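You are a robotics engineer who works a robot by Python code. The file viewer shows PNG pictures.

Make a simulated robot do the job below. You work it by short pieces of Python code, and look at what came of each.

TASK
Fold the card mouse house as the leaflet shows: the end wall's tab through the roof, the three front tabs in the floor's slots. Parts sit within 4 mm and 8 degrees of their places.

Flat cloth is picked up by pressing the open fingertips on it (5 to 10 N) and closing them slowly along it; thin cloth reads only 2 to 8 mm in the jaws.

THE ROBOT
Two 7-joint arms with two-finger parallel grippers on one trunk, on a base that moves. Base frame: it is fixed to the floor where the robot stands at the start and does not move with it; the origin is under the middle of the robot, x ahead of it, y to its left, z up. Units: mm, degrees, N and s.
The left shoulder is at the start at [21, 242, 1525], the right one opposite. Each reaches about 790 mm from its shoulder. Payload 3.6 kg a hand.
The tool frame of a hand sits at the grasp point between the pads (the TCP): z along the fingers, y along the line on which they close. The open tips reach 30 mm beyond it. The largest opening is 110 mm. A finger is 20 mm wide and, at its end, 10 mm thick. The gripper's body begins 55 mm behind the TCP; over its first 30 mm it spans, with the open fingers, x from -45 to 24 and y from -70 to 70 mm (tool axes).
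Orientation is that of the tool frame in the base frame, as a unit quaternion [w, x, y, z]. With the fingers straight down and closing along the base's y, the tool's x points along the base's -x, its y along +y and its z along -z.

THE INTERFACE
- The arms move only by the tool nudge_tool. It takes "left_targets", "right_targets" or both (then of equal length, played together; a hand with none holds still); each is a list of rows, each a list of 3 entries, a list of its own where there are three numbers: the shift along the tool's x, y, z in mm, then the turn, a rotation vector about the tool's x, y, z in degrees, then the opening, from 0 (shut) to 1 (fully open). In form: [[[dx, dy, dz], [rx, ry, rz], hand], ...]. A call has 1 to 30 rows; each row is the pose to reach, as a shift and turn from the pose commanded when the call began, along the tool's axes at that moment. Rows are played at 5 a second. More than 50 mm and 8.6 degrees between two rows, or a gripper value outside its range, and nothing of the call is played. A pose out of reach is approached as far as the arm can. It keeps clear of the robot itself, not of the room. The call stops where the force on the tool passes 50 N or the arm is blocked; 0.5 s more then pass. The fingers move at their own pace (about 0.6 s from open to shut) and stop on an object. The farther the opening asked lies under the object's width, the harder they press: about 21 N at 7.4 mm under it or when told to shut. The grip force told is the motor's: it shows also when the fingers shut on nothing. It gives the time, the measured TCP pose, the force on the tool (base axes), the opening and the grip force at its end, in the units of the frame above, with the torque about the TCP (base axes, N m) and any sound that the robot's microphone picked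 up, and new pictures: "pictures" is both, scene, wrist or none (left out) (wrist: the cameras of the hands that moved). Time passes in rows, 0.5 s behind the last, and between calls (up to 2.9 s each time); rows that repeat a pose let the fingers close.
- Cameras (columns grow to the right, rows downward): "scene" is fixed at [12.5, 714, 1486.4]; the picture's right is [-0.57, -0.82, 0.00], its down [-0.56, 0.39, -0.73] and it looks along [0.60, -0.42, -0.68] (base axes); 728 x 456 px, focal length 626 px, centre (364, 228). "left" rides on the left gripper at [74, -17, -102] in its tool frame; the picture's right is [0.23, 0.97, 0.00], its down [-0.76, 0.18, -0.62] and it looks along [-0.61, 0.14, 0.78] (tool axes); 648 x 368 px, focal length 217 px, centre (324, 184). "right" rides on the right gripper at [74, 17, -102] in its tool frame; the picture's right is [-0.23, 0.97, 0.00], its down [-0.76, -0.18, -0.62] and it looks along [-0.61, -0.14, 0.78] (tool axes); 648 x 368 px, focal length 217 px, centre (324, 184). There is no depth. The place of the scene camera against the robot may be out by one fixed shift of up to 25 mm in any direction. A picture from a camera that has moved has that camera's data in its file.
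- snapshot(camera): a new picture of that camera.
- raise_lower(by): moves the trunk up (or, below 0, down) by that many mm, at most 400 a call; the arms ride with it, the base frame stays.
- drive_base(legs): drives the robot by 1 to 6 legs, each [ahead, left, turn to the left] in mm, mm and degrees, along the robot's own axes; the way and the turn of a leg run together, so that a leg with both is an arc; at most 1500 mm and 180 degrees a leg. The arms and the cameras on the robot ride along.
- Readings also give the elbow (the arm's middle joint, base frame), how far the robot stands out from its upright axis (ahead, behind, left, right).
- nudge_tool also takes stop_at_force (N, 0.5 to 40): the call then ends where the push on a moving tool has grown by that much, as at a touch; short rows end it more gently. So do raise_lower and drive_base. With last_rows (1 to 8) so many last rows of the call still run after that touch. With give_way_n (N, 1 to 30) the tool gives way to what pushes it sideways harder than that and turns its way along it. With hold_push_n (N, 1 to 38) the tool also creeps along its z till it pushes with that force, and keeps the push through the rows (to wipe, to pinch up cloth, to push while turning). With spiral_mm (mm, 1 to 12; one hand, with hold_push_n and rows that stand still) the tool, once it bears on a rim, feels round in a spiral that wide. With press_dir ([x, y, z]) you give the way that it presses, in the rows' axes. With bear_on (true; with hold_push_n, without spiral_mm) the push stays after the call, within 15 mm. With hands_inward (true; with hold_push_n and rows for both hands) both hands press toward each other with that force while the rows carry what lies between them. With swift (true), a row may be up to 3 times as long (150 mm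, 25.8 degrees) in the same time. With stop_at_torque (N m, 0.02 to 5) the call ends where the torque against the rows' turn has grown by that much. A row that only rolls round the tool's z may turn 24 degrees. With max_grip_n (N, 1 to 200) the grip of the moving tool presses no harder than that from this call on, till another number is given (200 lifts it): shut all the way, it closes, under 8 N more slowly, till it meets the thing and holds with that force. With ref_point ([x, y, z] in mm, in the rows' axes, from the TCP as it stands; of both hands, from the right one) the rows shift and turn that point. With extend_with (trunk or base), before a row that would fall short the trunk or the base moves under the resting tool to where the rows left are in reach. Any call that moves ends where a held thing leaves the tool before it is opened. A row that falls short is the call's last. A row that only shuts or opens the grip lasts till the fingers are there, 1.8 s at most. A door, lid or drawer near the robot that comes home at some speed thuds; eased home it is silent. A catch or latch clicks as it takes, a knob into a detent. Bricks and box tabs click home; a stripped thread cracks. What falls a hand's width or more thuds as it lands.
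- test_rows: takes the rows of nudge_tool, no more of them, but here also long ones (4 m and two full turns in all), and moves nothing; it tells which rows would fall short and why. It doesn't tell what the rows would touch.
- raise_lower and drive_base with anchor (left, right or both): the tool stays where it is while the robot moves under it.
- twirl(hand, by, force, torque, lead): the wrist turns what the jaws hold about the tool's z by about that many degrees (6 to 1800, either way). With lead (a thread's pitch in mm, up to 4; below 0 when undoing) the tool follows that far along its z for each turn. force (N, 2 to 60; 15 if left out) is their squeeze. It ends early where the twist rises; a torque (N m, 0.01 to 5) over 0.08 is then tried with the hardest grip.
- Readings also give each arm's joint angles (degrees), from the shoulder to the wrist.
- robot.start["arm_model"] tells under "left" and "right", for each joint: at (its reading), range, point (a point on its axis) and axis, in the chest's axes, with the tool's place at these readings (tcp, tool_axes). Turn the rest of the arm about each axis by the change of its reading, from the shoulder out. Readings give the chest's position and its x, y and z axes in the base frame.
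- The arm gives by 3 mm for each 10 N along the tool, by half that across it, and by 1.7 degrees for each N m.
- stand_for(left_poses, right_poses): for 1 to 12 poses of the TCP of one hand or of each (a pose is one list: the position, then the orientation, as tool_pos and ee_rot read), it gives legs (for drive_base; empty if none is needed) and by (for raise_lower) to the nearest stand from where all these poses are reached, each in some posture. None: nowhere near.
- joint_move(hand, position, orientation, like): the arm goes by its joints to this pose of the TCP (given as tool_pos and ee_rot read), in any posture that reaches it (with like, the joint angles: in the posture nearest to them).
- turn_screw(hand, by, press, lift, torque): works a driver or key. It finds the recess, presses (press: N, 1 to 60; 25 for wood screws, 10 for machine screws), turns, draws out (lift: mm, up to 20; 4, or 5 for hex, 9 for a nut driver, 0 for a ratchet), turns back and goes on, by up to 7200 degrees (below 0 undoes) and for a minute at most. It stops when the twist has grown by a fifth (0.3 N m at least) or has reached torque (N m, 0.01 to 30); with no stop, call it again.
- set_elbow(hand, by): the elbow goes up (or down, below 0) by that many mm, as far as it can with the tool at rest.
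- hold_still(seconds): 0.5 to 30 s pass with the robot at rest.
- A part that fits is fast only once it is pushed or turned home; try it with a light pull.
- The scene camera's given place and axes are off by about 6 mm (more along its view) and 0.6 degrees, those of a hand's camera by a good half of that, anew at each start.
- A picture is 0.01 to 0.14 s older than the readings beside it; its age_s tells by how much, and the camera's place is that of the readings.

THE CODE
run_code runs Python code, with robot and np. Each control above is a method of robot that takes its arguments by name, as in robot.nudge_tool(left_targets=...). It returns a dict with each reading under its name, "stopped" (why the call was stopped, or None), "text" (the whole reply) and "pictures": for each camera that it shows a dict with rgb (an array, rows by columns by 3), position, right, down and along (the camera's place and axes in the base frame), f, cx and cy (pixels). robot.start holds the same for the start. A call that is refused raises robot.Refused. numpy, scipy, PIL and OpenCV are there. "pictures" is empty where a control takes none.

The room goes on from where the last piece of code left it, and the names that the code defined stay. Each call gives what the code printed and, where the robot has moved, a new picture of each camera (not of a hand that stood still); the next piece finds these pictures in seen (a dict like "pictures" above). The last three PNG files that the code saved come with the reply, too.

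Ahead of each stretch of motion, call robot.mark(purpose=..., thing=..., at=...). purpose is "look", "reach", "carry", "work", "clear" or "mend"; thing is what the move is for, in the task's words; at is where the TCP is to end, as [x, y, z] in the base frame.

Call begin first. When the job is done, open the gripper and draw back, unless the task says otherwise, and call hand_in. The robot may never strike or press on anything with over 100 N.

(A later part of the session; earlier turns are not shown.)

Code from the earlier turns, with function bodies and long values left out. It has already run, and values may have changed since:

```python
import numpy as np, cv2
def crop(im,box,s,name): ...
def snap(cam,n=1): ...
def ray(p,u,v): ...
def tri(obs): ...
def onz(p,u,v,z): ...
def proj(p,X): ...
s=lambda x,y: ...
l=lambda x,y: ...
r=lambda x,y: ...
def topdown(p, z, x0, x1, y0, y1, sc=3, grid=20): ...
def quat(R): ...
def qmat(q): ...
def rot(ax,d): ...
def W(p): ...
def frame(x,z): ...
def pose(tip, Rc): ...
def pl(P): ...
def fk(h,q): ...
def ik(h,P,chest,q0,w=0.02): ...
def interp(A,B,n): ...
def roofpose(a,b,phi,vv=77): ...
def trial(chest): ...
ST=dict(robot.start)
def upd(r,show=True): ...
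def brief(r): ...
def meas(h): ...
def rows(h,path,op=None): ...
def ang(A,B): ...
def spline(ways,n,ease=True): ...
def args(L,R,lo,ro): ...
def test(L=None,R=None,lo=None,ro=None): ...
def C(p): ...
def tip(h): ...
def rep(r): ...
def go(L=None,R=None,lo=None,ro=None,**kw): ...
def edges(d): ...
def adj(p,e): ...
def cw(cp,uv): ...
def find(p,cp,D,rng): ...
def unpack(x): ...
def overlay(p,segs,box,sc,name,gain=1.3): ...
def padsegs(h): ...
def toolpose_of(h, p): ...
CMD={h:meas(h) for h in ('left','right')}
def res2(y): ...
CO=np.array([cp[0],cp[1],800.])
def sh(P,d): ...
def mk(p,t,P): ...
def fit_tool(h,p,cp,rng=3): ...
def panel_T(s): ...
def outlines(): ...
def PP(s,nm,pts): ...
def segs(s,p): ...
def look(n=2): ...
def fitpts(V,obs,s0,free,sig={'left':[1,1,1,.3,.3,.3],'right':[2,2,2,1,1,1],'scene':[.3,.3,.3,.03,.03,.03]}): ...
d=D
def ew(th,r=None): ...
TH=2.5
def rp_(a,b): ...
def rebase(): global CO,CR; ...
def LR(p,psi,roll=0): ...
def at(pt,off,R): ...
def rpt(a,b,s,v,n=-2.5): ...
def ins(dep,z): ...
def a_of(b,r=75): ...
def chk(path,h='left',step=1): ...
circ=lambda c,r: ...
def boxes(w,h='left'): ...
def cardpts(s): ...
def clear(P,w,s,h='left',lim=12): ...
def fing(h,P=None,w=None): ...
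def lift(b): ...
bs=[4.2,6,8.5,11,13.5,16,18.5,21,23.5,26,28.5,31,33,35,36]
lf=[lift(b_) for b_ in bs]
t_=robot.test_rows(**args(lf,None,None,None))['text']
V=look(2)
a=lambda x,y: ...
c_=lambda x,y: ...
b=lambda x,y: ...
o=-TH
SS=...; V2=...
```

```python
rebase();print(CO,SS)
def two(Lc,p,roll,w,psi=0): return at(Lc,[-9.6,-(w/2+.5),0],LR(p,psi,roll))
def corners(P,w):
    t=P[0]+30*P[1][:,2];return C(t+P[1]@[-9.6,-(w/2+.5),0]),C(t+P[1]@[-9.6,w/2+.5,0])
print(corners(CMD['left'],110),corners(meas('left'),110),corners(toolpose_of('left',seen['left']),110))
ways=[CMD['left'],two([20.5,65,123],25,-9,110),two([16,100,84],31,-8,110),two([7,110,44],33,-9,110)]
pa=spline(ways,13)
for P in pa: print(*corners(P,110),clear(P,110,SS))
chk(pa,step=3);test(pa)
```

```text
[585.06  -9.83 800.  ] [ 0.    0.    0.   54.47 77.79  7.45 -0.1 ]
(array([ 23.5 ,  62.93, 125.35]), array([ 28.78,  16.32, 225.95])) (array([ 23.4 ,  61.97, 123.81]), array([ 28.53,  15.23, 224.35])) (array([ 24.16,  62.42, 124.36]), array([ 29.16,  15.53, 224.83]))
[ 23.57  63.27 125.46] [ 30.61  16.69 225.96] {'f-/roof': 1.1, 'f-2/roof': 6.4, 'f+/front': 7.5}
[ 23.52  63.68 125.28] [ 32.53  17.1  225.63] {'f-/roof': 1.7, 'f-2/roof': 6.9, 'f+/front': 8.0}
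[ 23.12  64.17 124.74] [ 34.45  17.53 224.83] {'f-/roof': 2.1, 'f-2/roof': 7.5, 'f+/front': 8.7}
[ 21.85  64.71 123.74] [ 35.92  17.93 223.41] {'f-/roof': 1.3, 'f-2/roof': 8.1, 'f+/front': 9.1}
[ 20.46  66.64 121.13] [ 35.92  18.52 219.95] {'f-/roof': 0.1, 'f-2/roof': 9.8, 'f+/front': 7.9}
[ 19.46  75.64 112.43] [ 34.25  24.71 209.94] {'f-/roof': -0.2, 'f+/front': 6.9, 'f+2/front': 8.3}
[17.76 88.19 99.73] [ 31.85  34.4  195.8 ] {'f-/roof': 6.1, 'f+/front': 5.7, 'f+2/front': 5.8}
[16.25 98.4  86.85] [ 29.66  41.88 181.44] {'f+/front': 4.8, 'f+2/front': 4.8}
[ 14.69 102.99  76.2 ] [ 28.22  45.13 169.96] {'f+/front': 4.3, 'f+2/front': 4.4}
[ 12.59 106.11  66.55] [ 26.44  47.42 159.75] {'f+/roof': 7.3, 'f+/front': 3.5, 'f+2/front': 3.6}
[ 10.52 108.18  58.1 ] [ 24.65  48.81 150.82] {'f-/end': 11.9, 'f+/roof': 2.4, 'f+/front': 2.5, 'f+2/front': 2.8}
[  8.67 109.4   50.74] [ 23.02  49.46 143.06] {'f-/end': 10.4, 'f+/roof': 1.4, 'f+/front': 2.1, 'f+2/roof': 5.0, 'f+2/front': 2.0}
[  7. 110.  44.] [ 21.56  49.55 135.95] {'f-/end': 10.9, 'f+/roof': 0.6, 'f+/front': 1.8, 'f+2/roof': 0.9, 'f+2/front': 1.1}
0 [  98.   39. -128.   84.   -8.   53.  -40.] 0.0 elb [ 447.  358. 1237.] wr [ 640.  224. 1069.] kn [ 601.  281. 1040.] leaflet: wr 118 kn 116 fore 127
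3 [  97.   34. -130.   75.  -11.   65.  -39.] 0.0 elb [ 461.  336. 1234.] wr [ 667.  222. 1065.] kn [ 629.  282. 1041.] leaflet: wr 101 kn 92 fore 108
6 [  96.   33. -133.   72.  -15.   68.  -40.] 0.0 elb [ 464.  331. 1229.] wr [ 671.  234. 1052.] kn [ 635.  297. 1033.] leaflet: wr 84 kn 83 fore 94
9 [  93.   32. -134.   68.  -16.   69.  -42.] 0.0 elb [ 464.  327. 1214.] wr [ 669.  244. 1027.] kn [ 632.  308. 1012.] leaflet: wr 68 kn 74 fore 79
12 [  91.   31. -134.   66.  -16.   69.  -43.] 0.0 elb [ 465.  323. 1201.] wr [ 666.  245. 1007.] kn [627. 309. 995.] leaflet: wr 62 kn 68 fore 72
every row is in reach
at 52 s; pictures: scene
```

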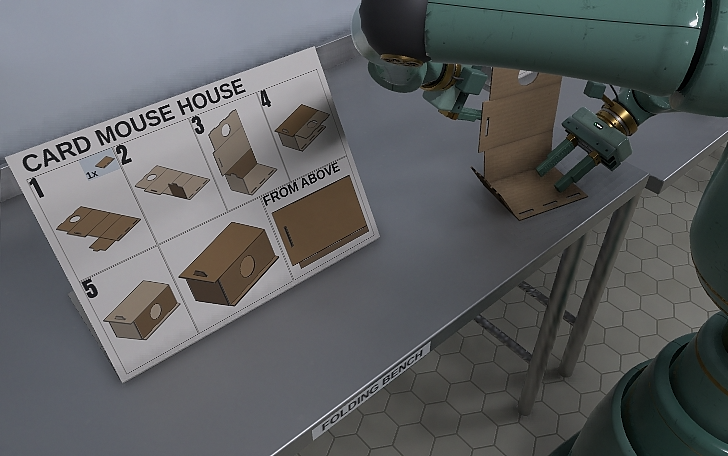

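```python
ways=[CMD['left'],two([23,68,121],28,-5,110,11),two([14,98,86],34,-4,110,17),two([8,108,46],38,-4,110,19),two([-10,104,42],39,-9,110,16),two([-14,71,42],36,-16,110,0)]
pa=spline(ways,22)
for P in pa: print(*corners(P,110),clear(P,110,SS))
chk(pa,step=2);test(pa)
```

```text
[ 24.08  63.75 125.15] [ 32.25  16.4  225.22] {'f-/roof': 0.9, 'f-2/roof': 6.7, 'f+/front': 7.5}
[ 24.4   64.87 124.34] [ 35.57  16.8  223.77] {'f-/roof': 1.4, 'f-2/roof': 7.6, 'f+/front': 8.9}
[ 24.22  66.26 122.98] [ 38.63  17.49 221.65] {'f-/roof': 1.4, 'f-2/roof': 8.8, 'f+/front': 10.9}
[ 23.16  67.85 121.18] [ 41.14  18.39 218.91] {'f-/roof': 0.5, 'f-2/roof': 10.1}
[ 22.34  71.28 117.73] [ 41.61  20.35 214.47] {'f-/roof': 0.4, 'f+/front': 11.7}
[ 20.63  77.63 111.59] [ 41.06  25.05 207.19] {'f-/roof': 0.5, 'f+/front': 8.9, 'f+2/front': 8.1}
[ 18.14  85.88 103.06] [ 39.88  31.54 197.38] {'f-/roof': 3.8, 'f+/front': 7.5, 'f+2/front': 3.6}
[15.47 94.02 93.03] [ 38.67  37.84 185.91] {'f-/roof': 11.9, 'f+/front': 6.7, 'f+2/front': 2.9}
[13.44 99.16 82.75] [ 38.04  41.23 174.18] {'f+/front': 6.7, 'f+2/front': 3.4}
[ 11.87 102.83  69.92] [ 37.51  43.42 160.11] {'f+/front': 7.2, 'f+2/front': 4.4}
[ 10.35 105.91  56.63] [ 37.06  45.03 145.52] {'f-/end': 10.3, 'f+/roof': 10.9, 'f+/front': 7.9, 'f+2/roof': 11.6, 'f+2/front': 5.3}
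[  8.49 107.8   47.16] [ 36.28  45.48 134.71] {'f-/end': 10.0, 'f+/roof': 7.9, 'f+/front': 8.0, 'f+2/roof': 6.0, 'f+2/front': 5.3}
[  0.61 106.8   43.45] [ 30.44  43.86 129.88] {'f-/end': 5.0, 'f+/roof': 3.6, 'f+/front': 4.9, 'f+2/roof': 0.6, 'f+2/front': 1.3}
[ -9.5  104.21  42.  ] [ 22.5   40.83 127.32] {'f-/end': 3.3, 'f+/roof': -1.6, 'f+/front': 1.5, 'f+2/roof': -4.4, 'f+2/front': -4.7}
[-11.7  101.84  41.68] [ 19.42  38.   126.99] {'f-/end': 1.6, 'f+/roof': -3.1, 'f+/front': 2.0, 'f+2/roof': -5.2, 'f+2/front': -6.1}
[-13.02  98.39  41.47] [ 16.93  34.17 126.92] {'f-/end': -0.5, 'f+/roof': -4.4, 'f+/front': 2.5, 'f+2/roof': -6.0, 'f+2/front': -6.9}
[-13.86  94.24  41.39] [ 15.02  29.73 126.98] {'f-/end': -2.6, 'f-2/end': 11.0, 'f+/roof': -5.0, 'f+/front': 2.8, 'f+2/roof': -6.4, 'f+2/front': -6.9}
[-14.31  89.74  41.4 ] [ 13.59  24.99 127.14] {'f-/end': -4.8, 'f-2/end': 6.9, 'f+/roof': -5.0, 'f+/front': 3.0, 'f+2/roof': -6.6, 'f+2/front': -6.6}
[-14.49  85.1   41.48] [ 12.53  20.18 127.37] {'f-/end': -5.0, 'f-2/end': 2.7, 'f+/roof': -5.0, 'f+/front': 3.1, 'f+2/roof': -6.5, 'f+2/front': -6.3}
[-14.47  80.45  41.62] [ 11.75  15.39 127.65] {'f-/end': -5.0, 'f-/back': 11.7, 'f-2/end': -1.4, 'f+/roof': -4.9, 'f+/front': 2.9, 'f+2/roof': -6.3, 'f+2/front': -6.1, 'body/front': 10.3}
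[-14.3   75.78  41.79] [ 11.17  10.62 127.97] {'f-/end': -2.5, 'f-/back': 6.7, 'f-2/end': -5.3, 'f+/roof': -4.9, 'f+/front': 2.9, 'f+2/roof': -5.9, 'f+2/front': -5.7, 'body/roof': 10.9, 'body/front': 5.6}
[-14.  71.  42.] [ 10.75   5.76 128.32] {'f-/end': 1.2, 'f-/back': 2.3, 'f-2/end': -8.3, 'f+/roof': -4.9, 'f+/front': 2.6, 'f+2/roof': -5.5, 'f+2/front': -5.2, 'body/roof': 7.0, 'body/front': 0.8}
0 [  98.   40. -128.   86.   -7.   49.  -38.] 0.0 elb [ 444.  363. 1239.] wr [ 633.  224. 1070.] kn [ 593.  280. 1041.] leaflet: wr 123 kn 123 fore 132
2 [  99.   40. -130.   86.   -6.   48.  -35.] 0.0 elb [ 445.  361. 1243.] wr [ 634.  223. 1072.] kn [ 593.  280. 1044.] leaflet: wr 124 kn 124 fore 133
4 [ 100.   40. -131.   87.   -5.   45.  -32.] 0.0 elb [ 445.  362. 1247.] wr [ 630.  224. 1072.] kn [ 589.  281. 1045.] leaflet: wr 127 kn 129 fore 136
6 [ 100.   41. -133.   89.   -5.   41.  -31.] 0.0 elb [ 440.  368. 1246.] wr [ 621.  232. 1064.] kn [ 579.  289. 1039.] leaflet: wr 126 kn 134 fore 136
8 [  99.   42. -134.   90.   -4.   36.  -30.] 0.0 elb [ 438.  371. 1242.] wr [ 611.  238. 1052.] kn [ 568.  295. 1029.] leaflet: wr 124 kn 138 fore 136
10 [  97.   41. -135.   88.   -4.   34.  -30.] 0.0 elb [ 440.  367. 1230.] wr [ 607.  239. 1031.] kn [ 563.  295. 1011.] leaflet: wr 117 kn 133 fore 128
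12 [  96.   39. -137.   87.   -4.   35.  -29.] 0.0 elb [ 445.  360. 1227.] wr [ 607.  236. 1022.] kn [ 563.  295. 1004.] leaflet: wr 114 kn 128 fore 124
14 [  96.   36. -138.   84.   -7.   43.  -29.] 0.0 elb [ 453.  348. 1227.] wr [ 617.  233. 1018.] kn [ 576.  294. 1003.] leaflet: wr 107 kn 117 fore 117
16 [  95.   33. -139.   79.   -9.   51.  -31.] 0.0 elb [ 462.  333. 1223.] wr [ 631.  225. 1014.] kn [ 594.  289. 1001.] leaflet: wr 99 kn 102 fore 108
18 [  94.   30. -139.   75.  -11.   57.  -33.] 0.0 elb [ 469.  318. 1218.] wr [ 644.  215. 1011.] kn [609. 280. 999.] leaflet: wr 98 kn 88 fore 104
20 [  93.   27. -138.   71.  -13.   62.  -34.] 0.0 elb [ 476.  304. 1213.] wr [ 654.  204. 1008.] kn [621. 270. 997.] leaflet: wr 101 kn 78 fore 105
21 [  93.   26. -138.   69.  -13.   64.  -35.] 0.0 elb [ 478.  297. 1210.] wr [ 659.  198. 1007.] kn [627. 265. 997.] leaflet: wr 103 kn 74 fore 106
every row is in reach
at 52 s; pictures: scene
```

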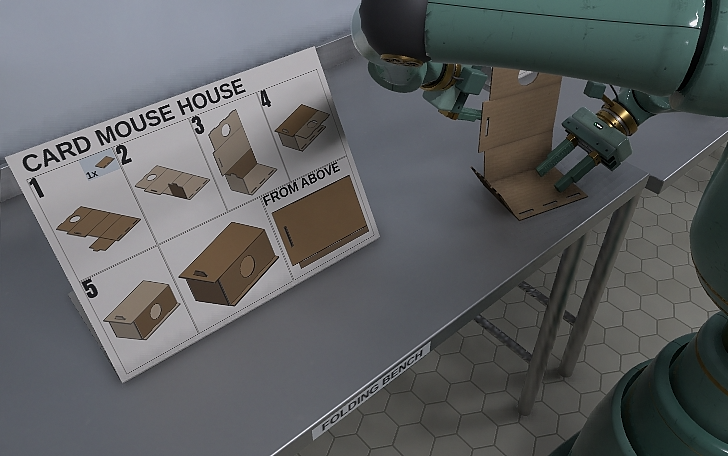

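```python
mk('reach','end wall (back wall kept up by the upper finger)',pa[11]);go(L=pa[1:12])
V=look(1)
overlay(V['left'],segs(SS,V['left'])+fing('left'),(60,0,560,300),3.2,'a.png')
overlay(V['scene'],segs(SS,V['scene'])+fing('left'),(380,0,660,240),5,'b.png')
```

```text
>> left joints allow a turn about the tool's z of: [180.0, -210.0]
left tip [31.05 79.89 89.31] F [ 0.86  0.33 -0.7 ] M [-0.04  0.04  0.02] w 109.6 0.1 err [-0.34  0.12 -0.88] 0.2 
    q [  94.   42. -131.   88.  -11.   33.  -24.] elb [ 436.  367. 1216.]
right tip [-45.96 -25.09  10.16] F [-0.67  0.41 15.4 ] M [0.31 0.08 0.  ] w 37.9 0.0 err [ 2.13 -0.59  2.  ] 1.4 
    q [ 26.  24. -53.  92.  86. -51. 140.] elb [ 311. -412.  977.]
at 55 s; pictures: scene, left, a.png, b.png
```

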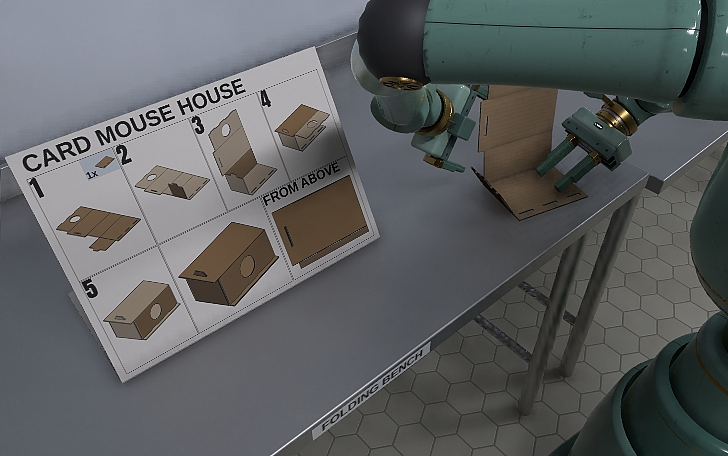

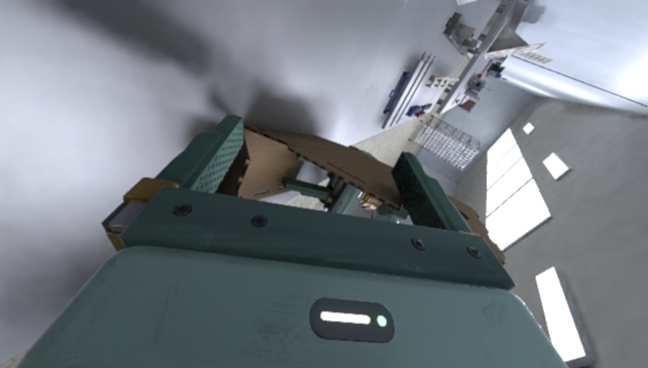

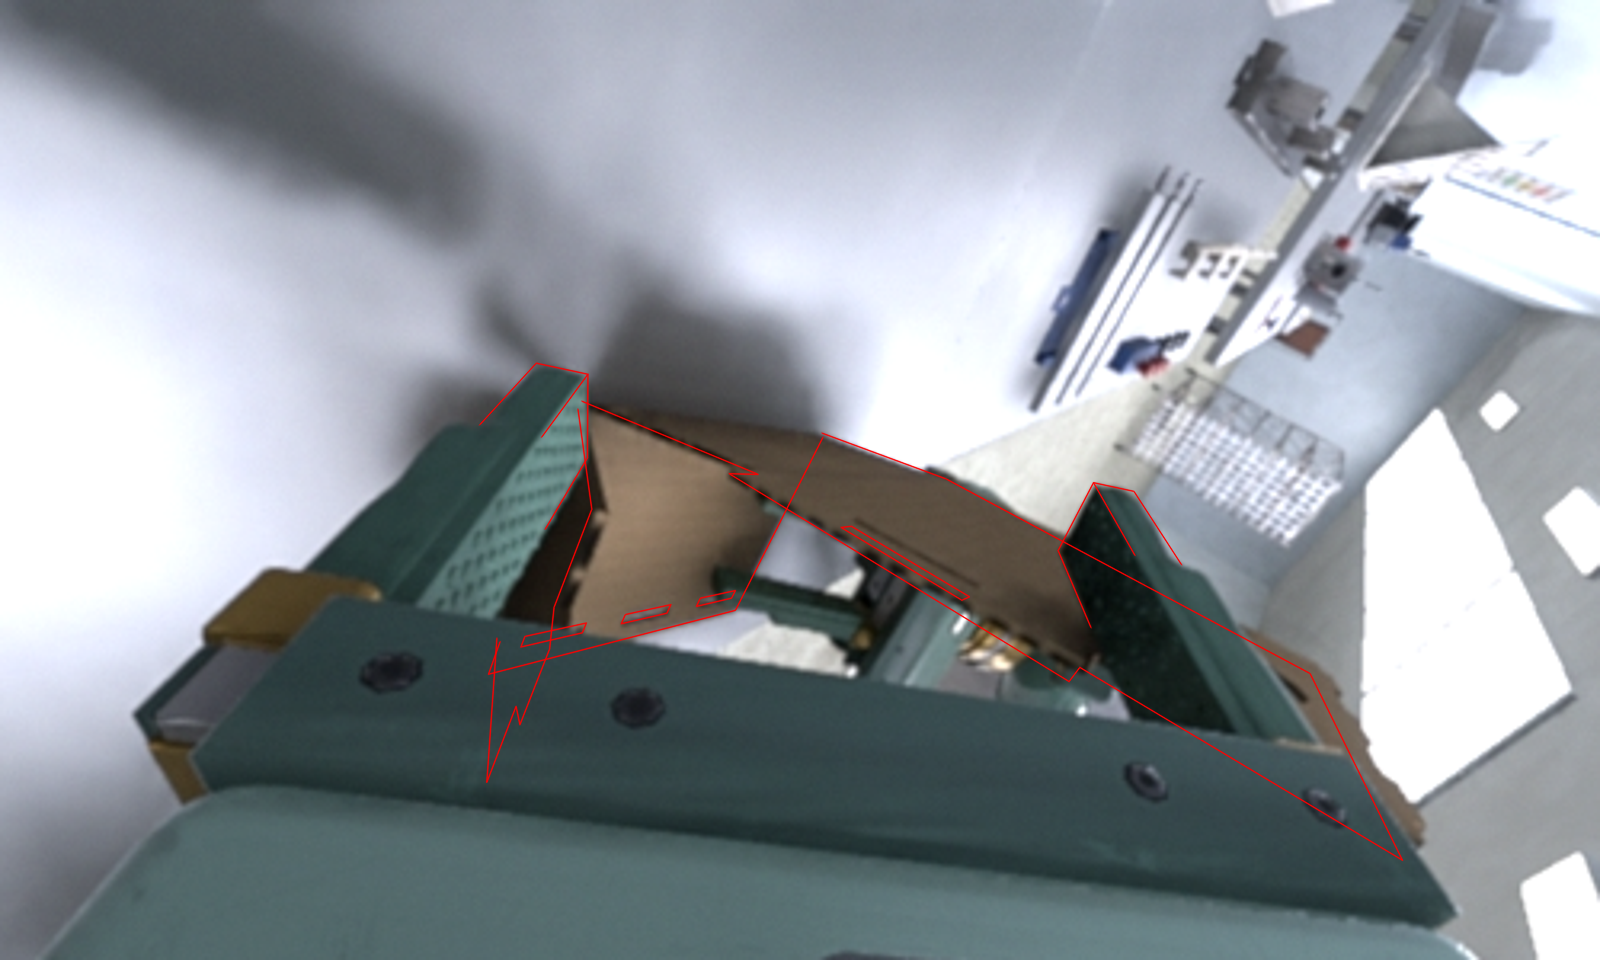

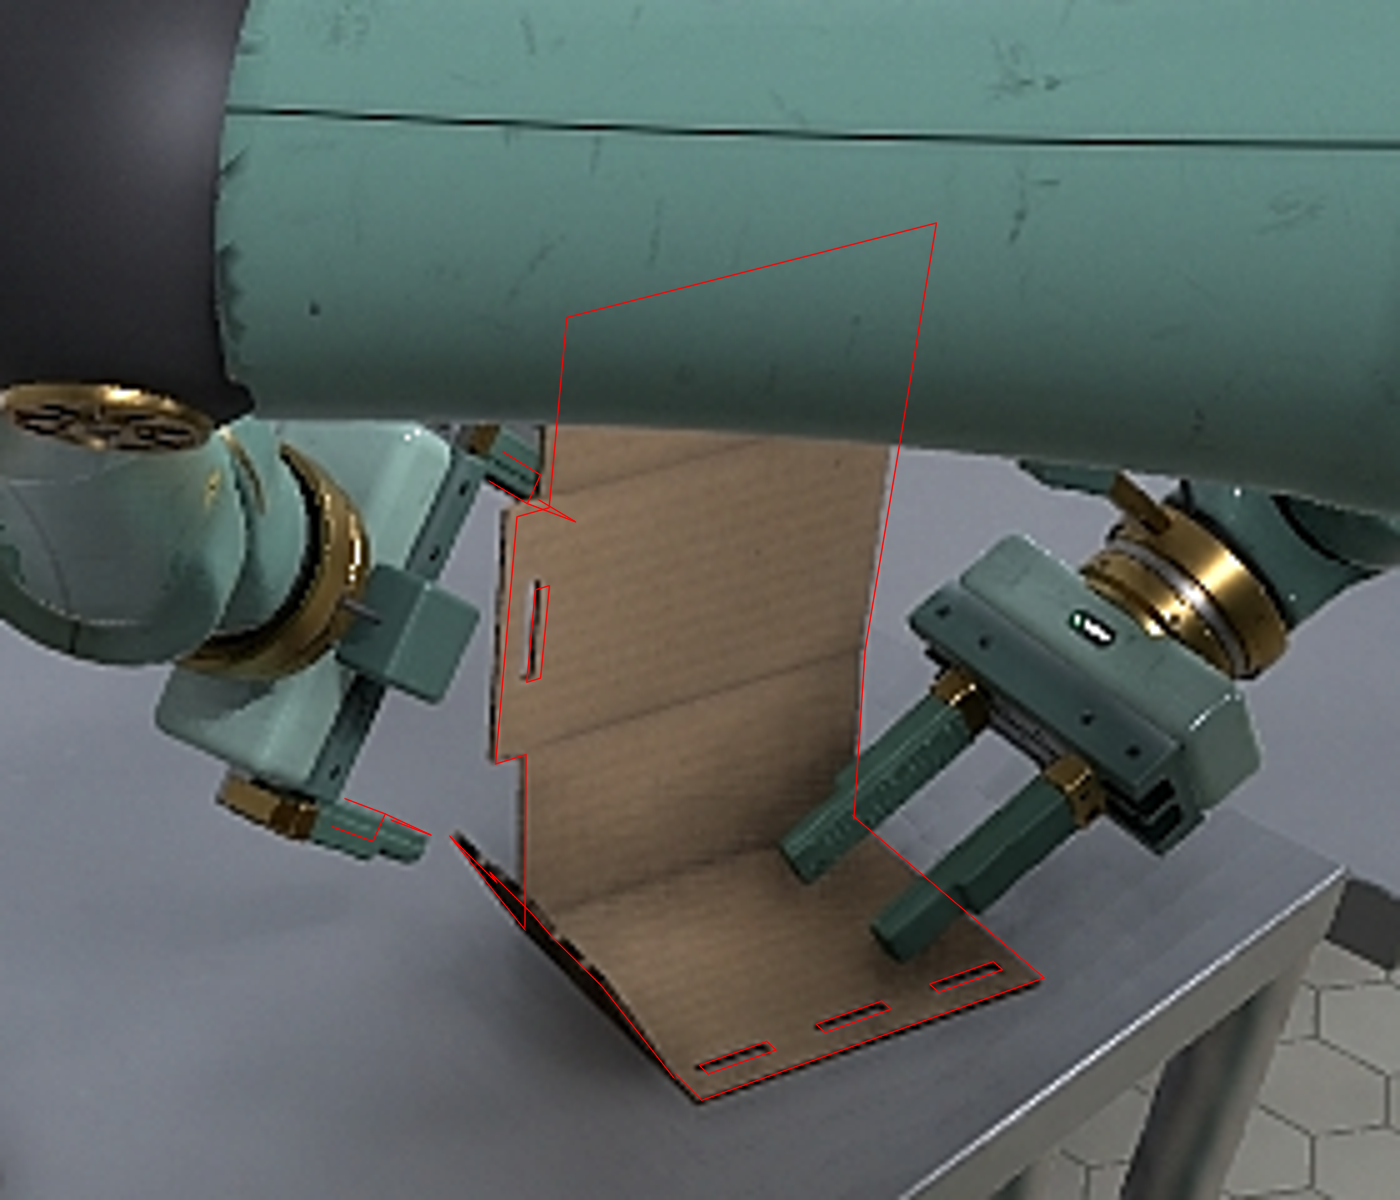

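```python
pa=spline([CMD['left'],two([-10,105,42],39,-9,110,16),two([-16,70.3,42],36,-16,110,0)],11)
chk(pa,step=5)
mk('work','end wall',pa[-1]);go(L=pa)
V=look(2);SS[3:6]=90,83,8
print(corners(meas('left'),110),corners(toolpose_of('left',snap('left')),110))
overlay(V['left'],segs(SS,V['left']),(140,40,460,260),5,'a.png',1.6)
overlay(V['scene'],segs(SS,V['scene']),(420,60,620,230),7,'b.png',1.6)
overlay(V['right'],segs(SS,V['right']),(200,0,500,240),4.5,'c.png')
```

```text
0 [  94.   42. -132.   87.  -11.   34.  -24.] 0.0 elb [ 438.  369. 1219.] wr [ 606.  237. 1023.] kn [ 566.  297. 1002.] leaflet: wr 115 kn 125 fore 126
5 [  93.   36. -134.   80.  -15.   49.  -27.] 0.0 elb [ 454.  345. 1215.] wr [ 628.  228. 1015.] kn [593. 293. 999.] leaflet: wr 100 kn 100 fore 109
10 [  91.   28. -134.   70.  -19.   64.  -31.] 0.0 elb [ 474.  306. 1203.] wr [ 657.  198. 1007.] kn [628. 266. 994.] leaflet: wr 104 kn 72 fore 107
>> left joints allow a turn about the tool's z of: [160.0, -210.0]
left tip [ 6.2  36.22 81.03] F [1.66 1.76 1.1 ] M [0.1  0.   0.06] w 109.7 0.6 err [ 0.59 -1.46 -1.47] 0.2 
    q [  89.   30. -128.   71.  -26.   64.  -27.] elb [ 469.  314. 1191.]
right tip [-45.91 -25.    10.12] F [ 0.57 -0.42 13.9 ] M [0.29 0.08 0.01] w 37.9 0.0 err [ 2.22 -0.48  2.  ] 1.3 
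    q [ 26.  24. -53.  92.  86. -51. 140.] elb [ 309. -412.  975.]
(array([-15.55,  68.85,  40.6 ]), array([  9.51,   3.56, 126.8 ])) (array([-16.17,  70.67,  42.34]), array([  9.11,   5.23, 128.37]))
at 58 s; pictures: scene, left, a.png, b.png, c.png
```

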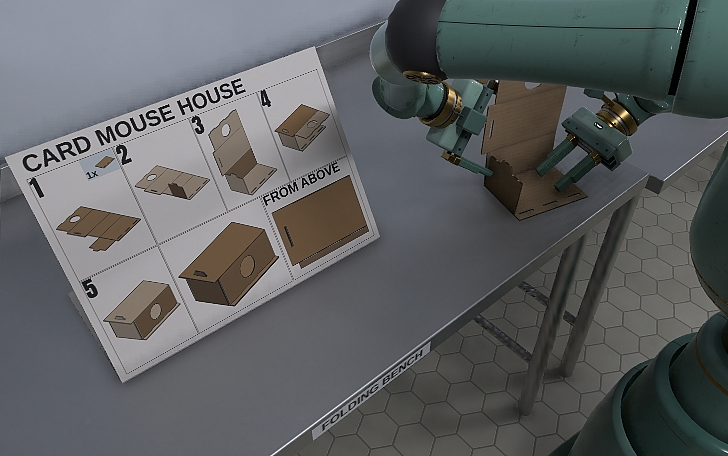

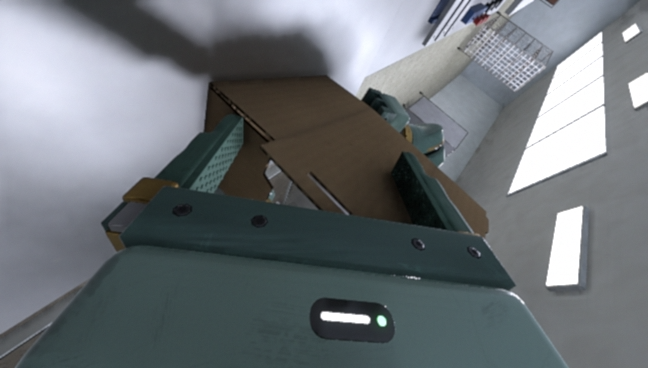

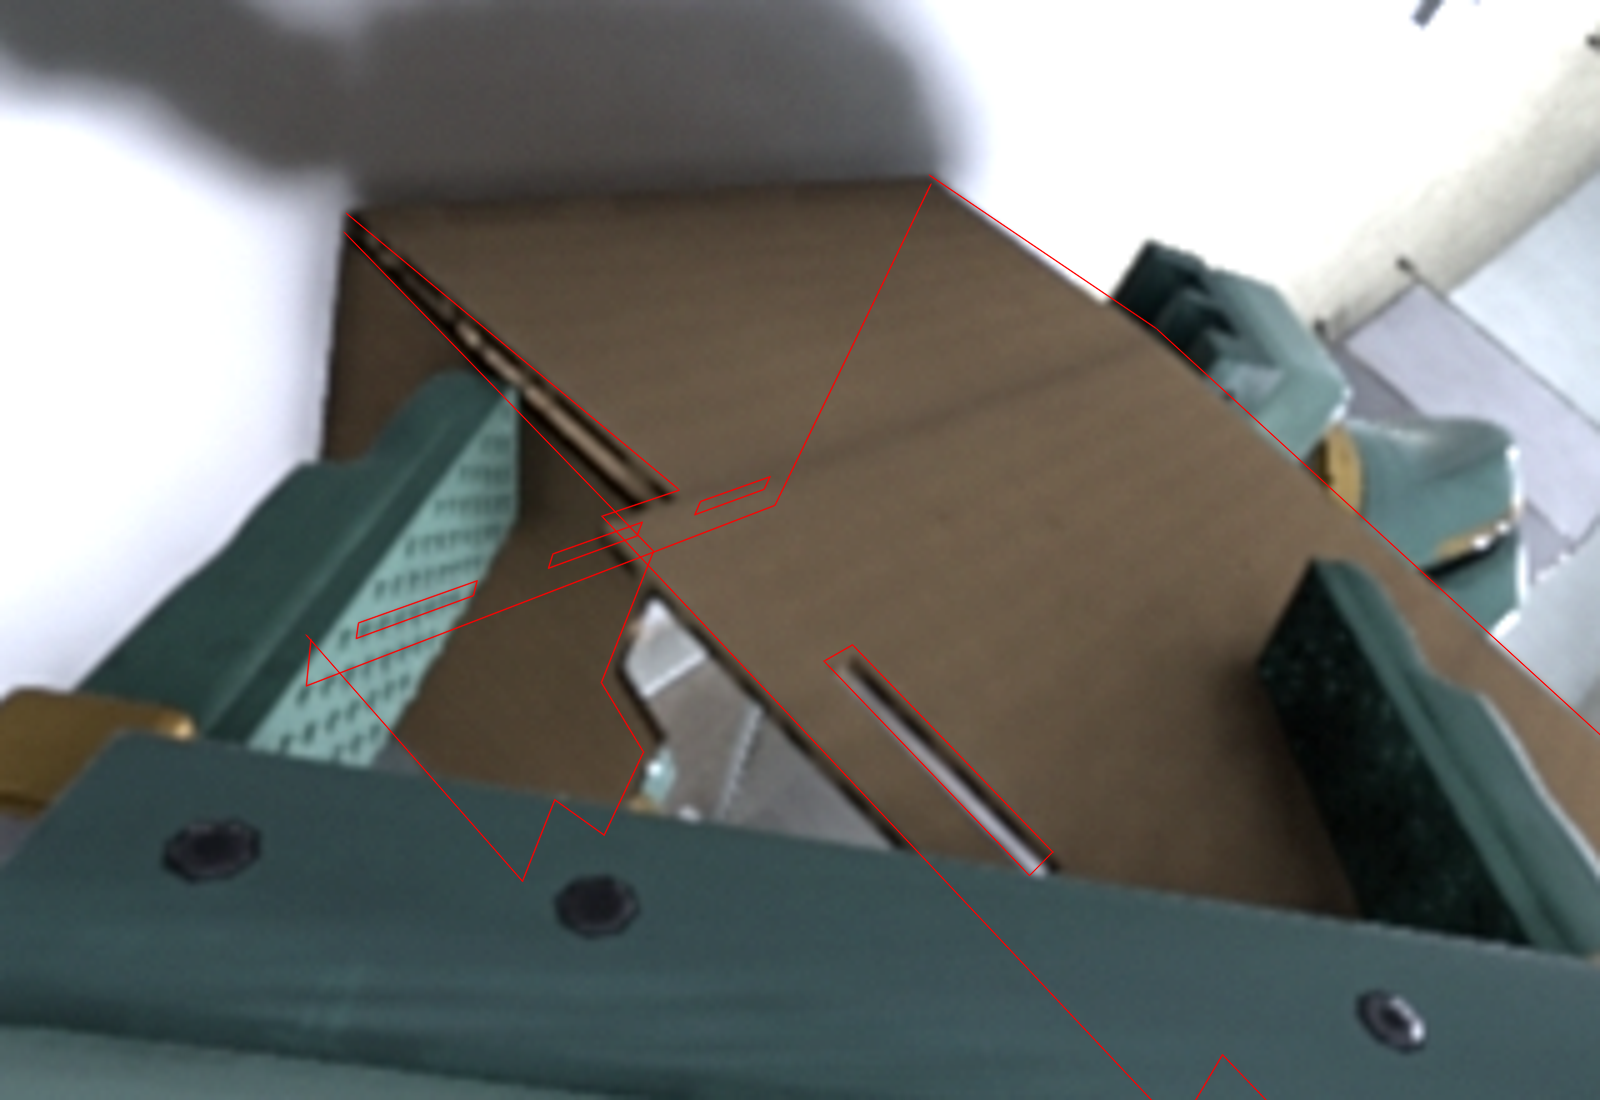

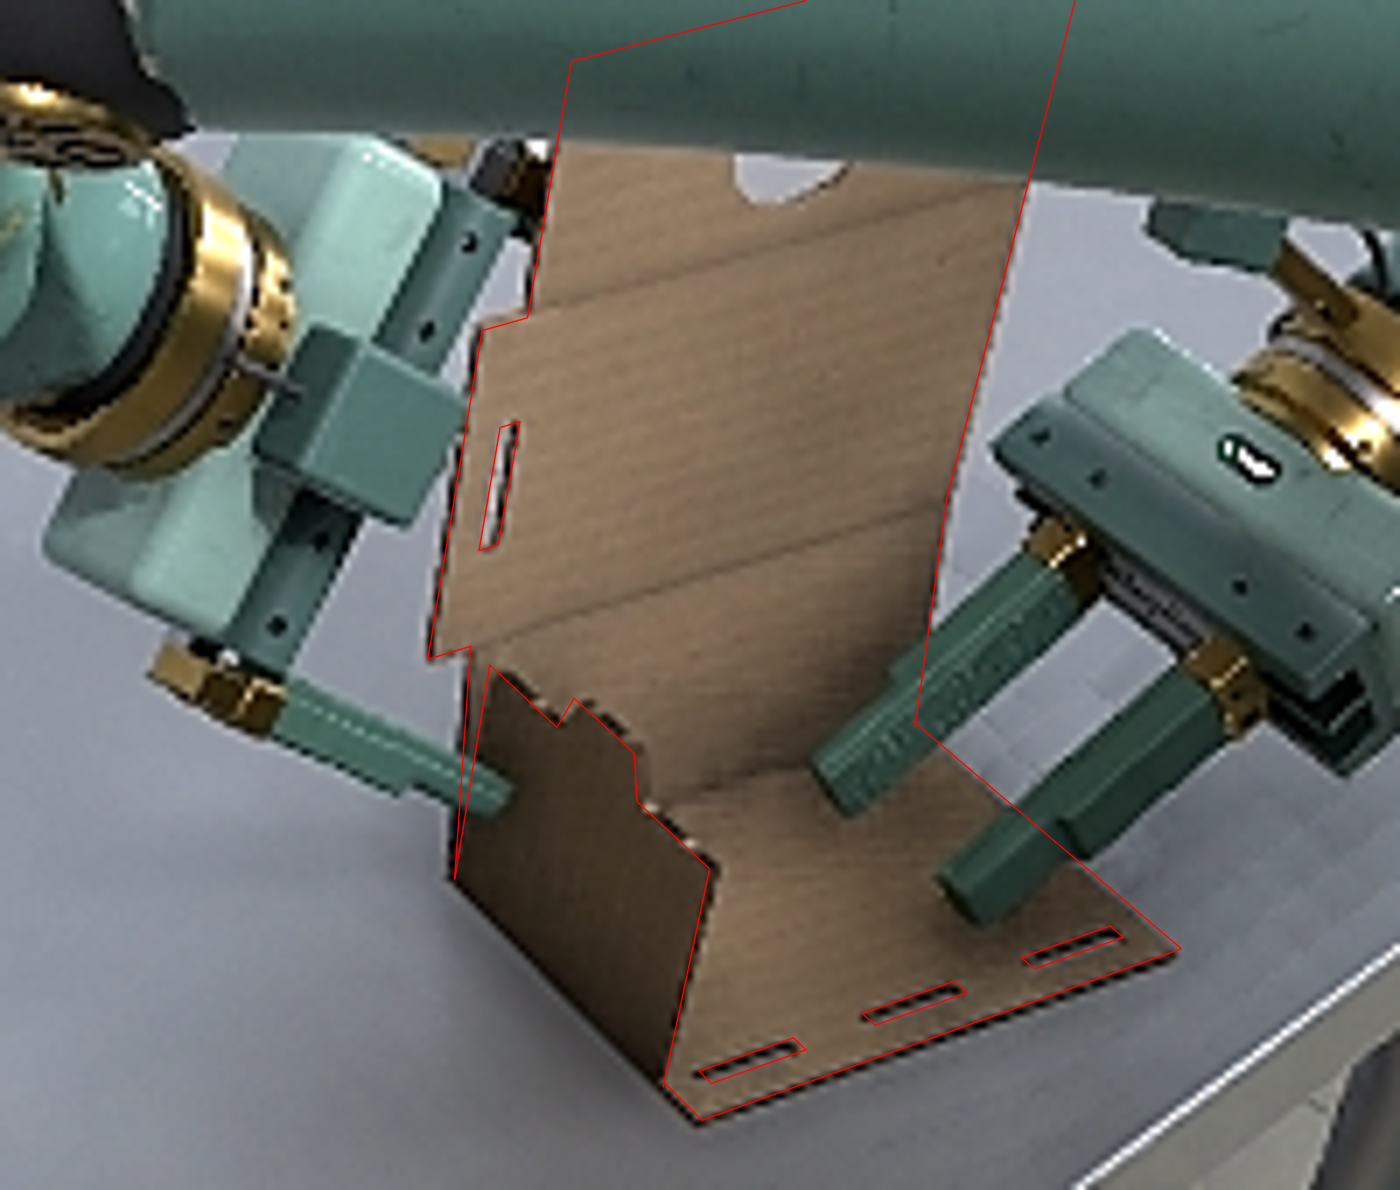

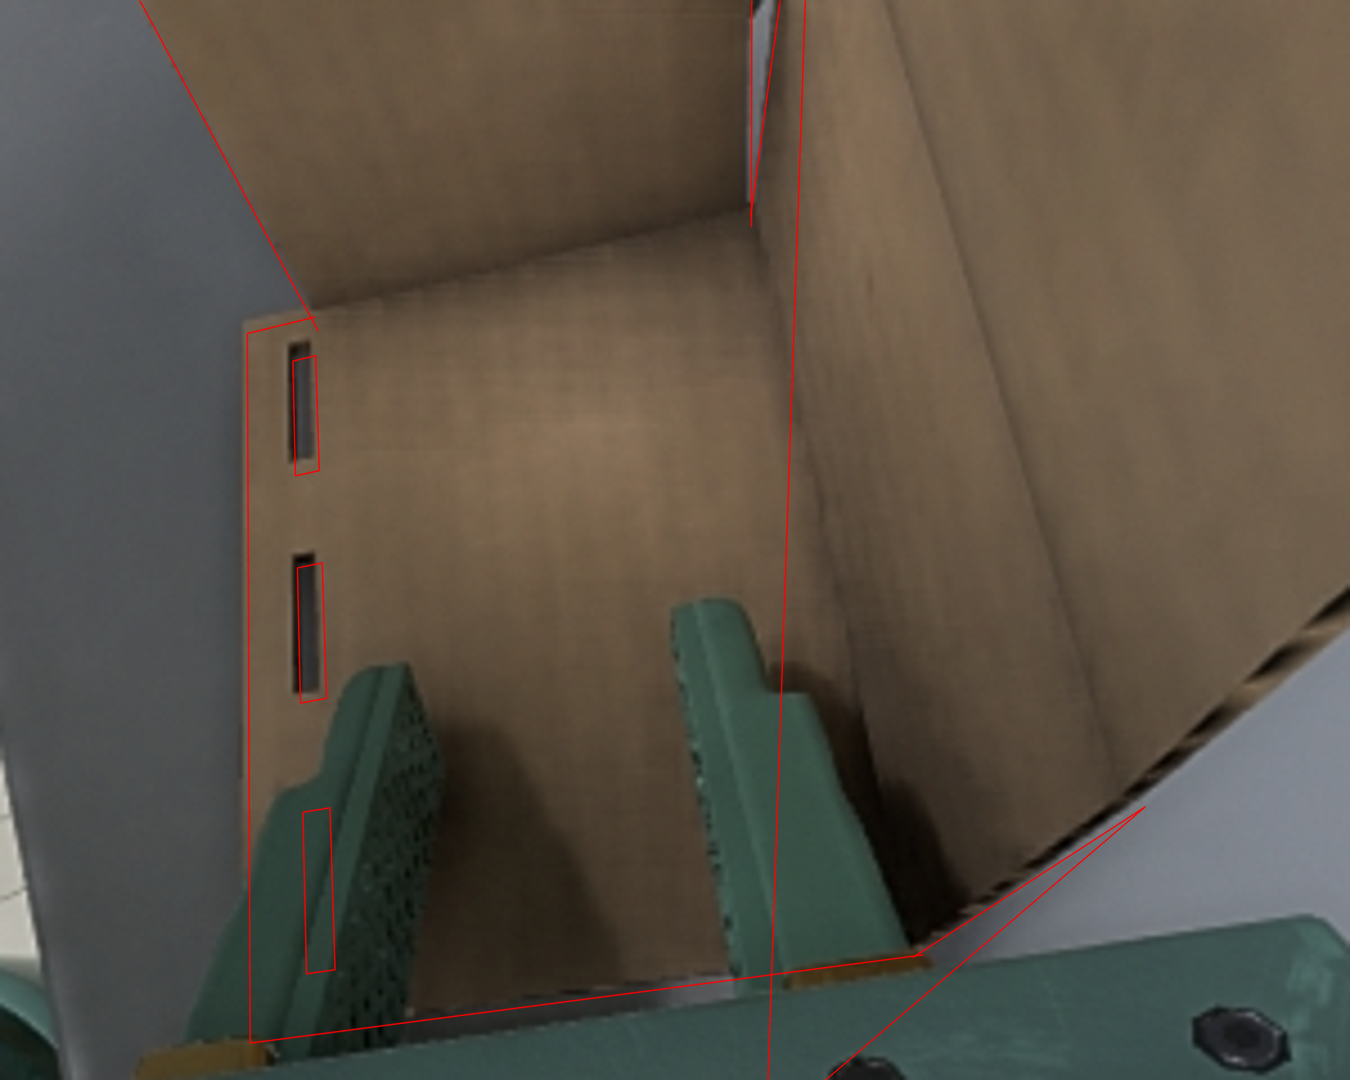

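```python
def fold(b,roll,p,vL=70.0,zL=42,a=90,s=128):
    U=rpt(a,b,s,0);dz=U[2]-zL;uL=U[0]+dz*np.tan(np.radians(roll));w=dz/np.cos(np.radians(roll))/np.cos(np.radians(p))-1
    return [uL,vL,zL],p,roll,w
plan=[(1,-14,36),(6,-11.5,36.5),(12,-9,37.5),(19,-6,38.5),(26,-3.5,39),(32,-1.5,39.3),(38,.5,39.6),(43,2,40),(48,3.5,40),(52,5,40),(56,6,40),(59,7,40)]
pa=[];ws=[];wl=110
for b_,ro,p_ in plan:
    Lc,p_,ro,w=fold(b_,ro,p_)
    if wl-w<3.2: w=wl
    wl=w;ws.append(w);pa.append(two(Lc,p_,ro,w));print(b_,np.array(Lc),round(w,1),corners(pa[-1],w)[1],clear(pa[-1],w,[0,0,0,91,90,b_,0],lim=8),{k:v for k,v in clear(toolpose_of('right',snap('right')),38,[0,0,0,91,90,b_,0],'right',lim=9).items() if 'cam' in k})
t_=robot.test_rows(**args(pa,None,np.array(ws)/110,None))['text'];print(t_)
```

```text
1 [-21.43  70.    42.  ] 110 [  0.29   4.76 129.13] {'f-/end': 0.4, 'f-/back': 1.5, 'f+/roof': 0.3, 'f+/front': 7.0, 'f+2/roof': 3.6, 'f+2/front': 6.1, 'body/roof': 7.4, 'body/front': 0.3} {'cam/roof': 4.2, 'cam/front': 4.0}
6 [-22.91  70.    42.  ] 110 [ -5.12   3.97 129.44] {'f-/end': 0.4, 'f-/back': 2.7, 'f+/roof': 0.5, 'f+2/roof': 4.5, 'f+2/front': 7.2, 'body/roof': 7.6, 'body/front': 1.7} {'cam/roof': -1.2, 'cam/front': -4.5}
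12 [-25.41  70.    42.  ] 110 [-11.63   2.43 128.98] {'f-/end': 0.4, 'f-/back': 5.1, 'f+/roof': 0.7, 'f+2/roof': 5.9, 'body/roof': 7.4, 'body/front': 4.2} {'cam/roof': -0.3, 'cam/front': -4.6}
19 [-28.11  70.    42.  ] 106.3 [-19.33   3.2  125.52] {'f-/end': 0.5, 'f-/back': 7.6, 'f+/roof': 0.4, 'f+2/roof': 6.6, 'body/front': 7.3} {'cam/roof': 1.4, 'cam/front': -4.8}
26 [-31.43  70.    42.  ] 103.1 [-26.49   4.51 122.72] {'f-/end': 0.5, 'f+/roof': 0.6, 'f+2/roof': 7.9} {'cam/roof': 3.8, 'cam/front': -4.1}
32 [-34.36  70.    42.  ] 99.4 [-32.32   6.43 119.64] {'f-/end': 0.5, 'f+/roof': 0.6} {'cam/roof': 6.4, 'cam/front': 2.0}
38 [-37.16  70.    42.  ] 95.0 [-37.8    8.81 115.96] {'f-/end': 0.6, 'f+/roof': 0.4} {}
43 [-39.59  70.    42.  ] 91.1 [-42.05  10.83 112.48] {'f-/end': 0.7, 'f+/roof': 0.3} {}
48 [-41.91  70.    42.  ] 86.1 [-45.98  13.98 108.63] {'f-/end': 0.6, 'f+/roof': 0.8} {}
52 [-43.34  70.    42.  ] 82.0 [-48.88  16.66 105.32] {'f-/end': 0.5, 'f+/roof': 0.4} {}
56 [-45.24  70.    42.  ] 77.5 [-51.53  19.53 101.82] {'f-/end': 0.5, 'f+/roof': 0.7} {}
59 [-46.35  70.    42.  ] 74.1 [-53.36  21.75  99.07] {'f-/end': 0.5, 'f+/roof': 0.8} {}
every row is in reach
at 58 s; pictures: scene
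```

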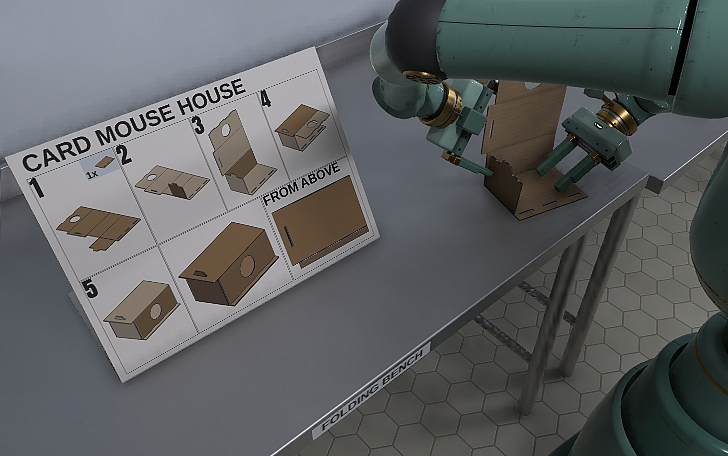

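```python
def cube(p,hw=15,hh=15,d0=0,d1=-30):
    A=np.stack([p['right'],p['down'],p['along']]);c=lambda x,y,z:p['position']+np.array([x,y,z])@A
    o=[[c(x*hw,y*hh,z) for x,y in ((1,1),(1,-1),(-1,-1),(-1,1),(1,1))] for z in (d0,d1)]
    o+=[[c(x*hw,y*hh,d0),c(x*hw,y*hh,d1)] for x in (1,-1) for y in (1,-1)];return o
pr=snap('right');cb=cube(pr,15,15,-2,-28);print(C(pr['position']),C(np.concatenate(cb[:2])))
overlay(V2['scene'],cb,(560,65,650,175),12,'a.png',1.6)
overlay(V['scene'],cube(snap('left'),15,15,-2,-28),(400,70,500,160),12,'b.png',1.6)
```

```text
[-28.52 -92.31 145.3 ] [[ -16.   -108.73  140.04]
 [ -11.17  -80.4   148.67]
 [ -40.45  -77.13  154.31]
 [ -45.28 -105.46  145.69]
 [ -16.   -108.73  140.04]
 [ -12.19 -116.81  164.46]
 [  -7.36  -88.48  173.08]
 [ -36.65  -85.22  178.73]
 [ -41.47 -113.54  170.11]
 [ -12.19 -116.81  164.46]]
at 58 s; pictures: a.png, b.png
```

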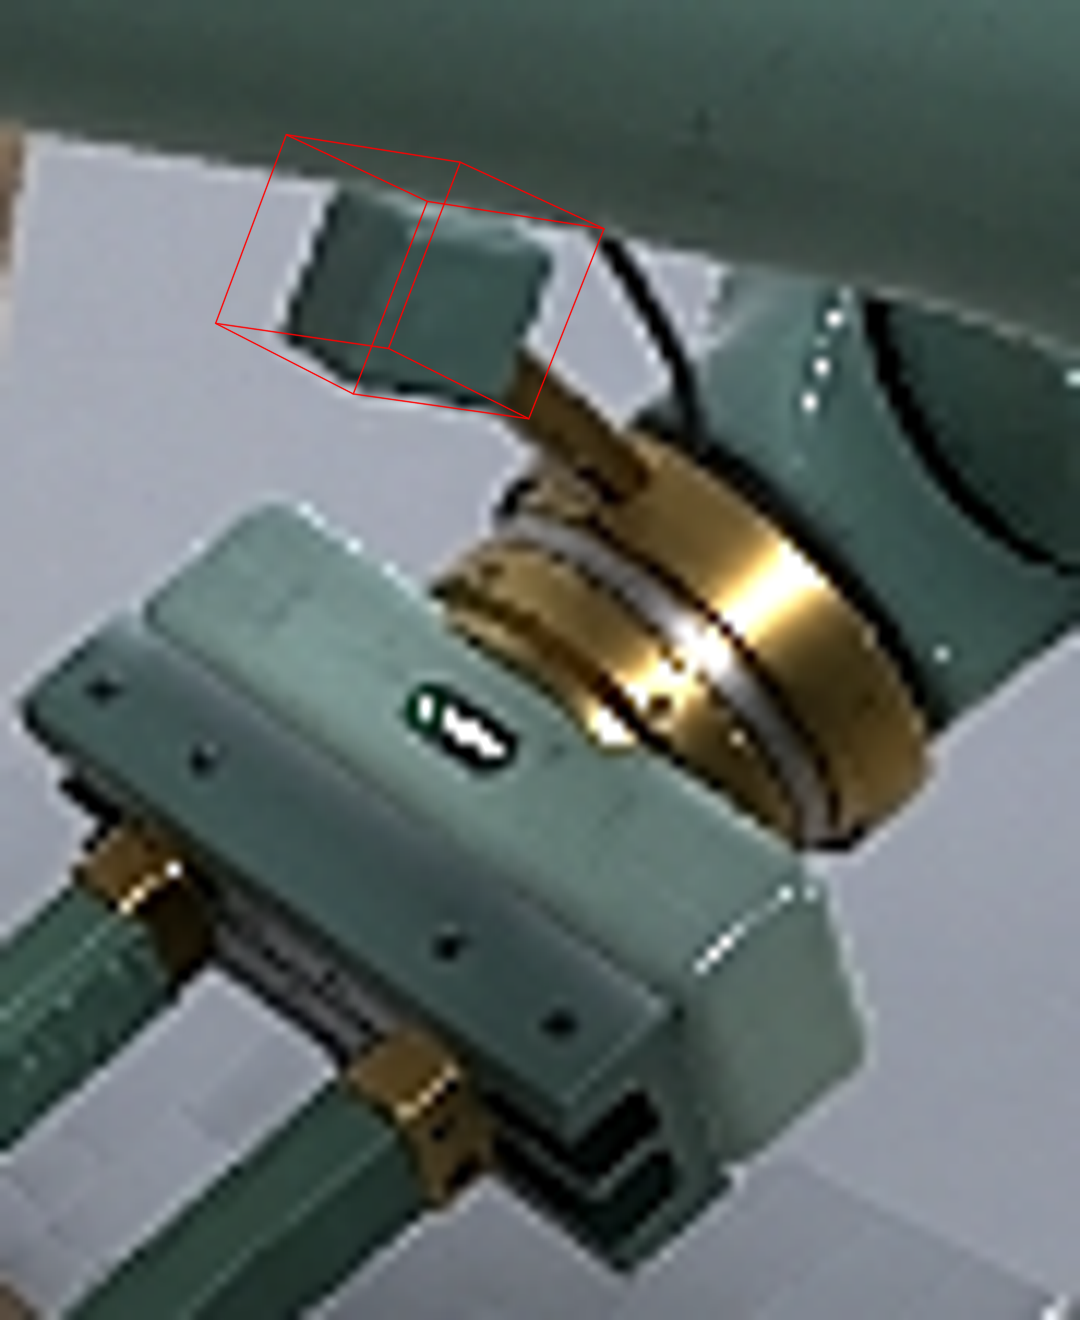

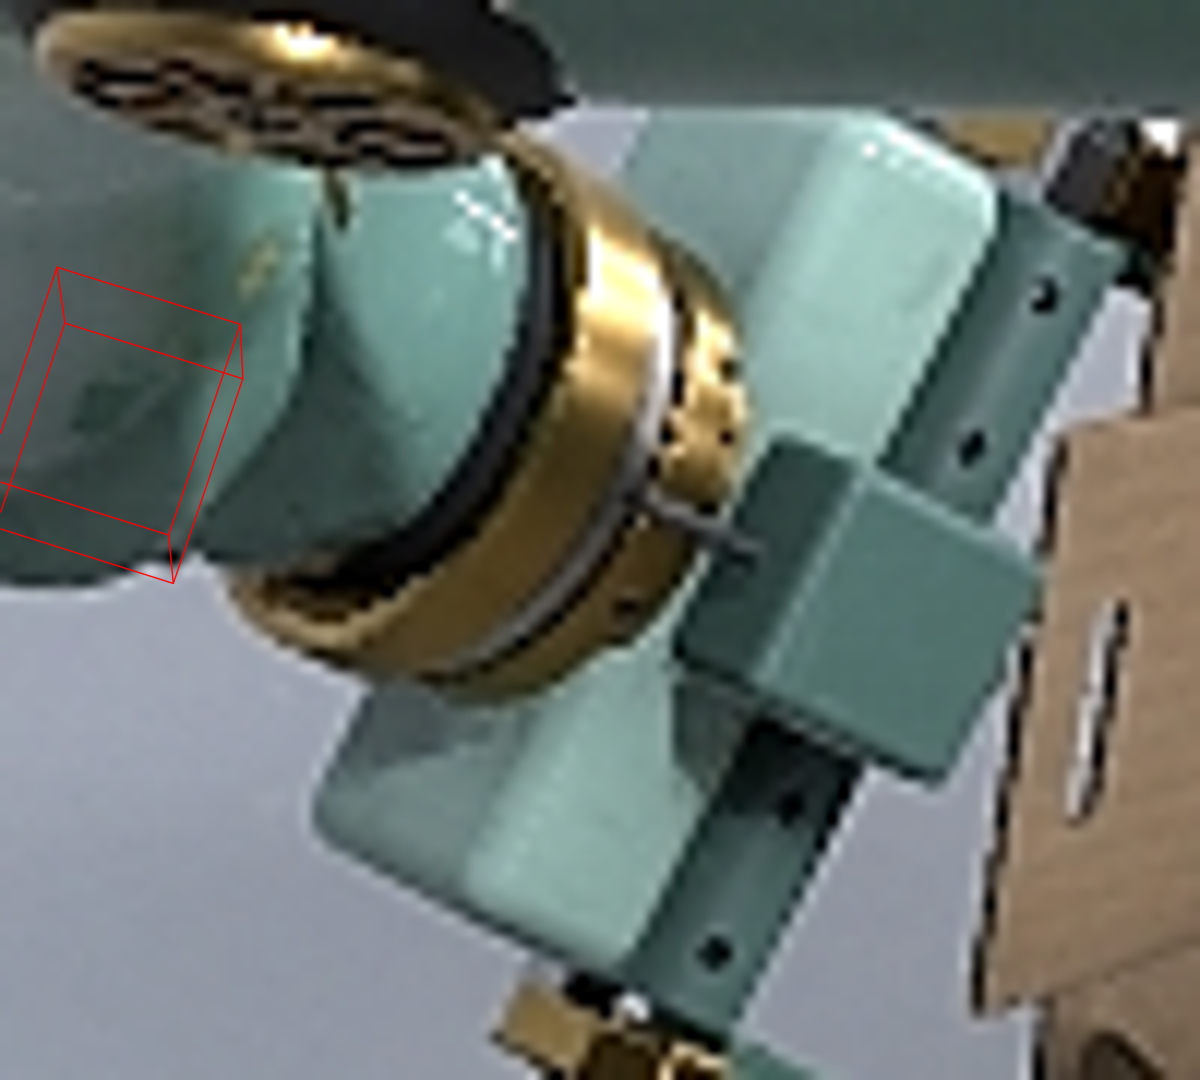

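```python
mk('work','roof',pa[-1]);go(L=pa,lo=np.array(ws)/110,stop_at_force=10)
V=look(2);SS[3:6]=91,90,59
w=ST['left_grip_width'];print(corners(CMD['left'],w),corners(meas('left'),w),corners(toolpose_of('left',snap('left')),w))
overlay(V['left'],segs(SS,V['left']),(140,20,460,240),5,'a.png',1.4)
overlay(V['scene'],segs(SS,V['scene']),(440,70,640,240),7,'b.png',1.6)
overlay(V['right'],segs(SS,V['right']),(100,0,500,240),3.5,'c.png')
```

```text
>> left joints allow a turn about the tool's z of: [160.0, -230.0]
left tip [-41.22  45.59  70.92] F [1.3  0.09 1.  ] M [-0.08  0.02  0.  ] w 74.4 0.3 err [-0.84 -0.23 -0.84] 0.4 
    q [  90.   45. -127.   98.  -30.   30.  -28.] elb [ 424.  380. 1203.]
right tip [-45.95 -25.19  10.16] F [ 0.14 -0.28 14.9 ] M [ 0.27  0.05 -0.03] w 37.9 0.0 err [ 2.15 -0.69  2.  ] 1.4 
    q [ 26.  24. -53.  92.  86. -51. 140.] elb [ 309. -412.  975.]
(array([-46.33,  70.11,  41.87]), array([-53.37,  21.64,  99.2 ])) (array([-47.49,  69.71,  41.05]), array([-54.02,  21.41,  98.57])) (array([-46.14,  68.96,  40.2 ]), array([-52.51,  20.56,  97.67]))
at 61 s; pictures: scene, left, a.png, b.png, c.png
```

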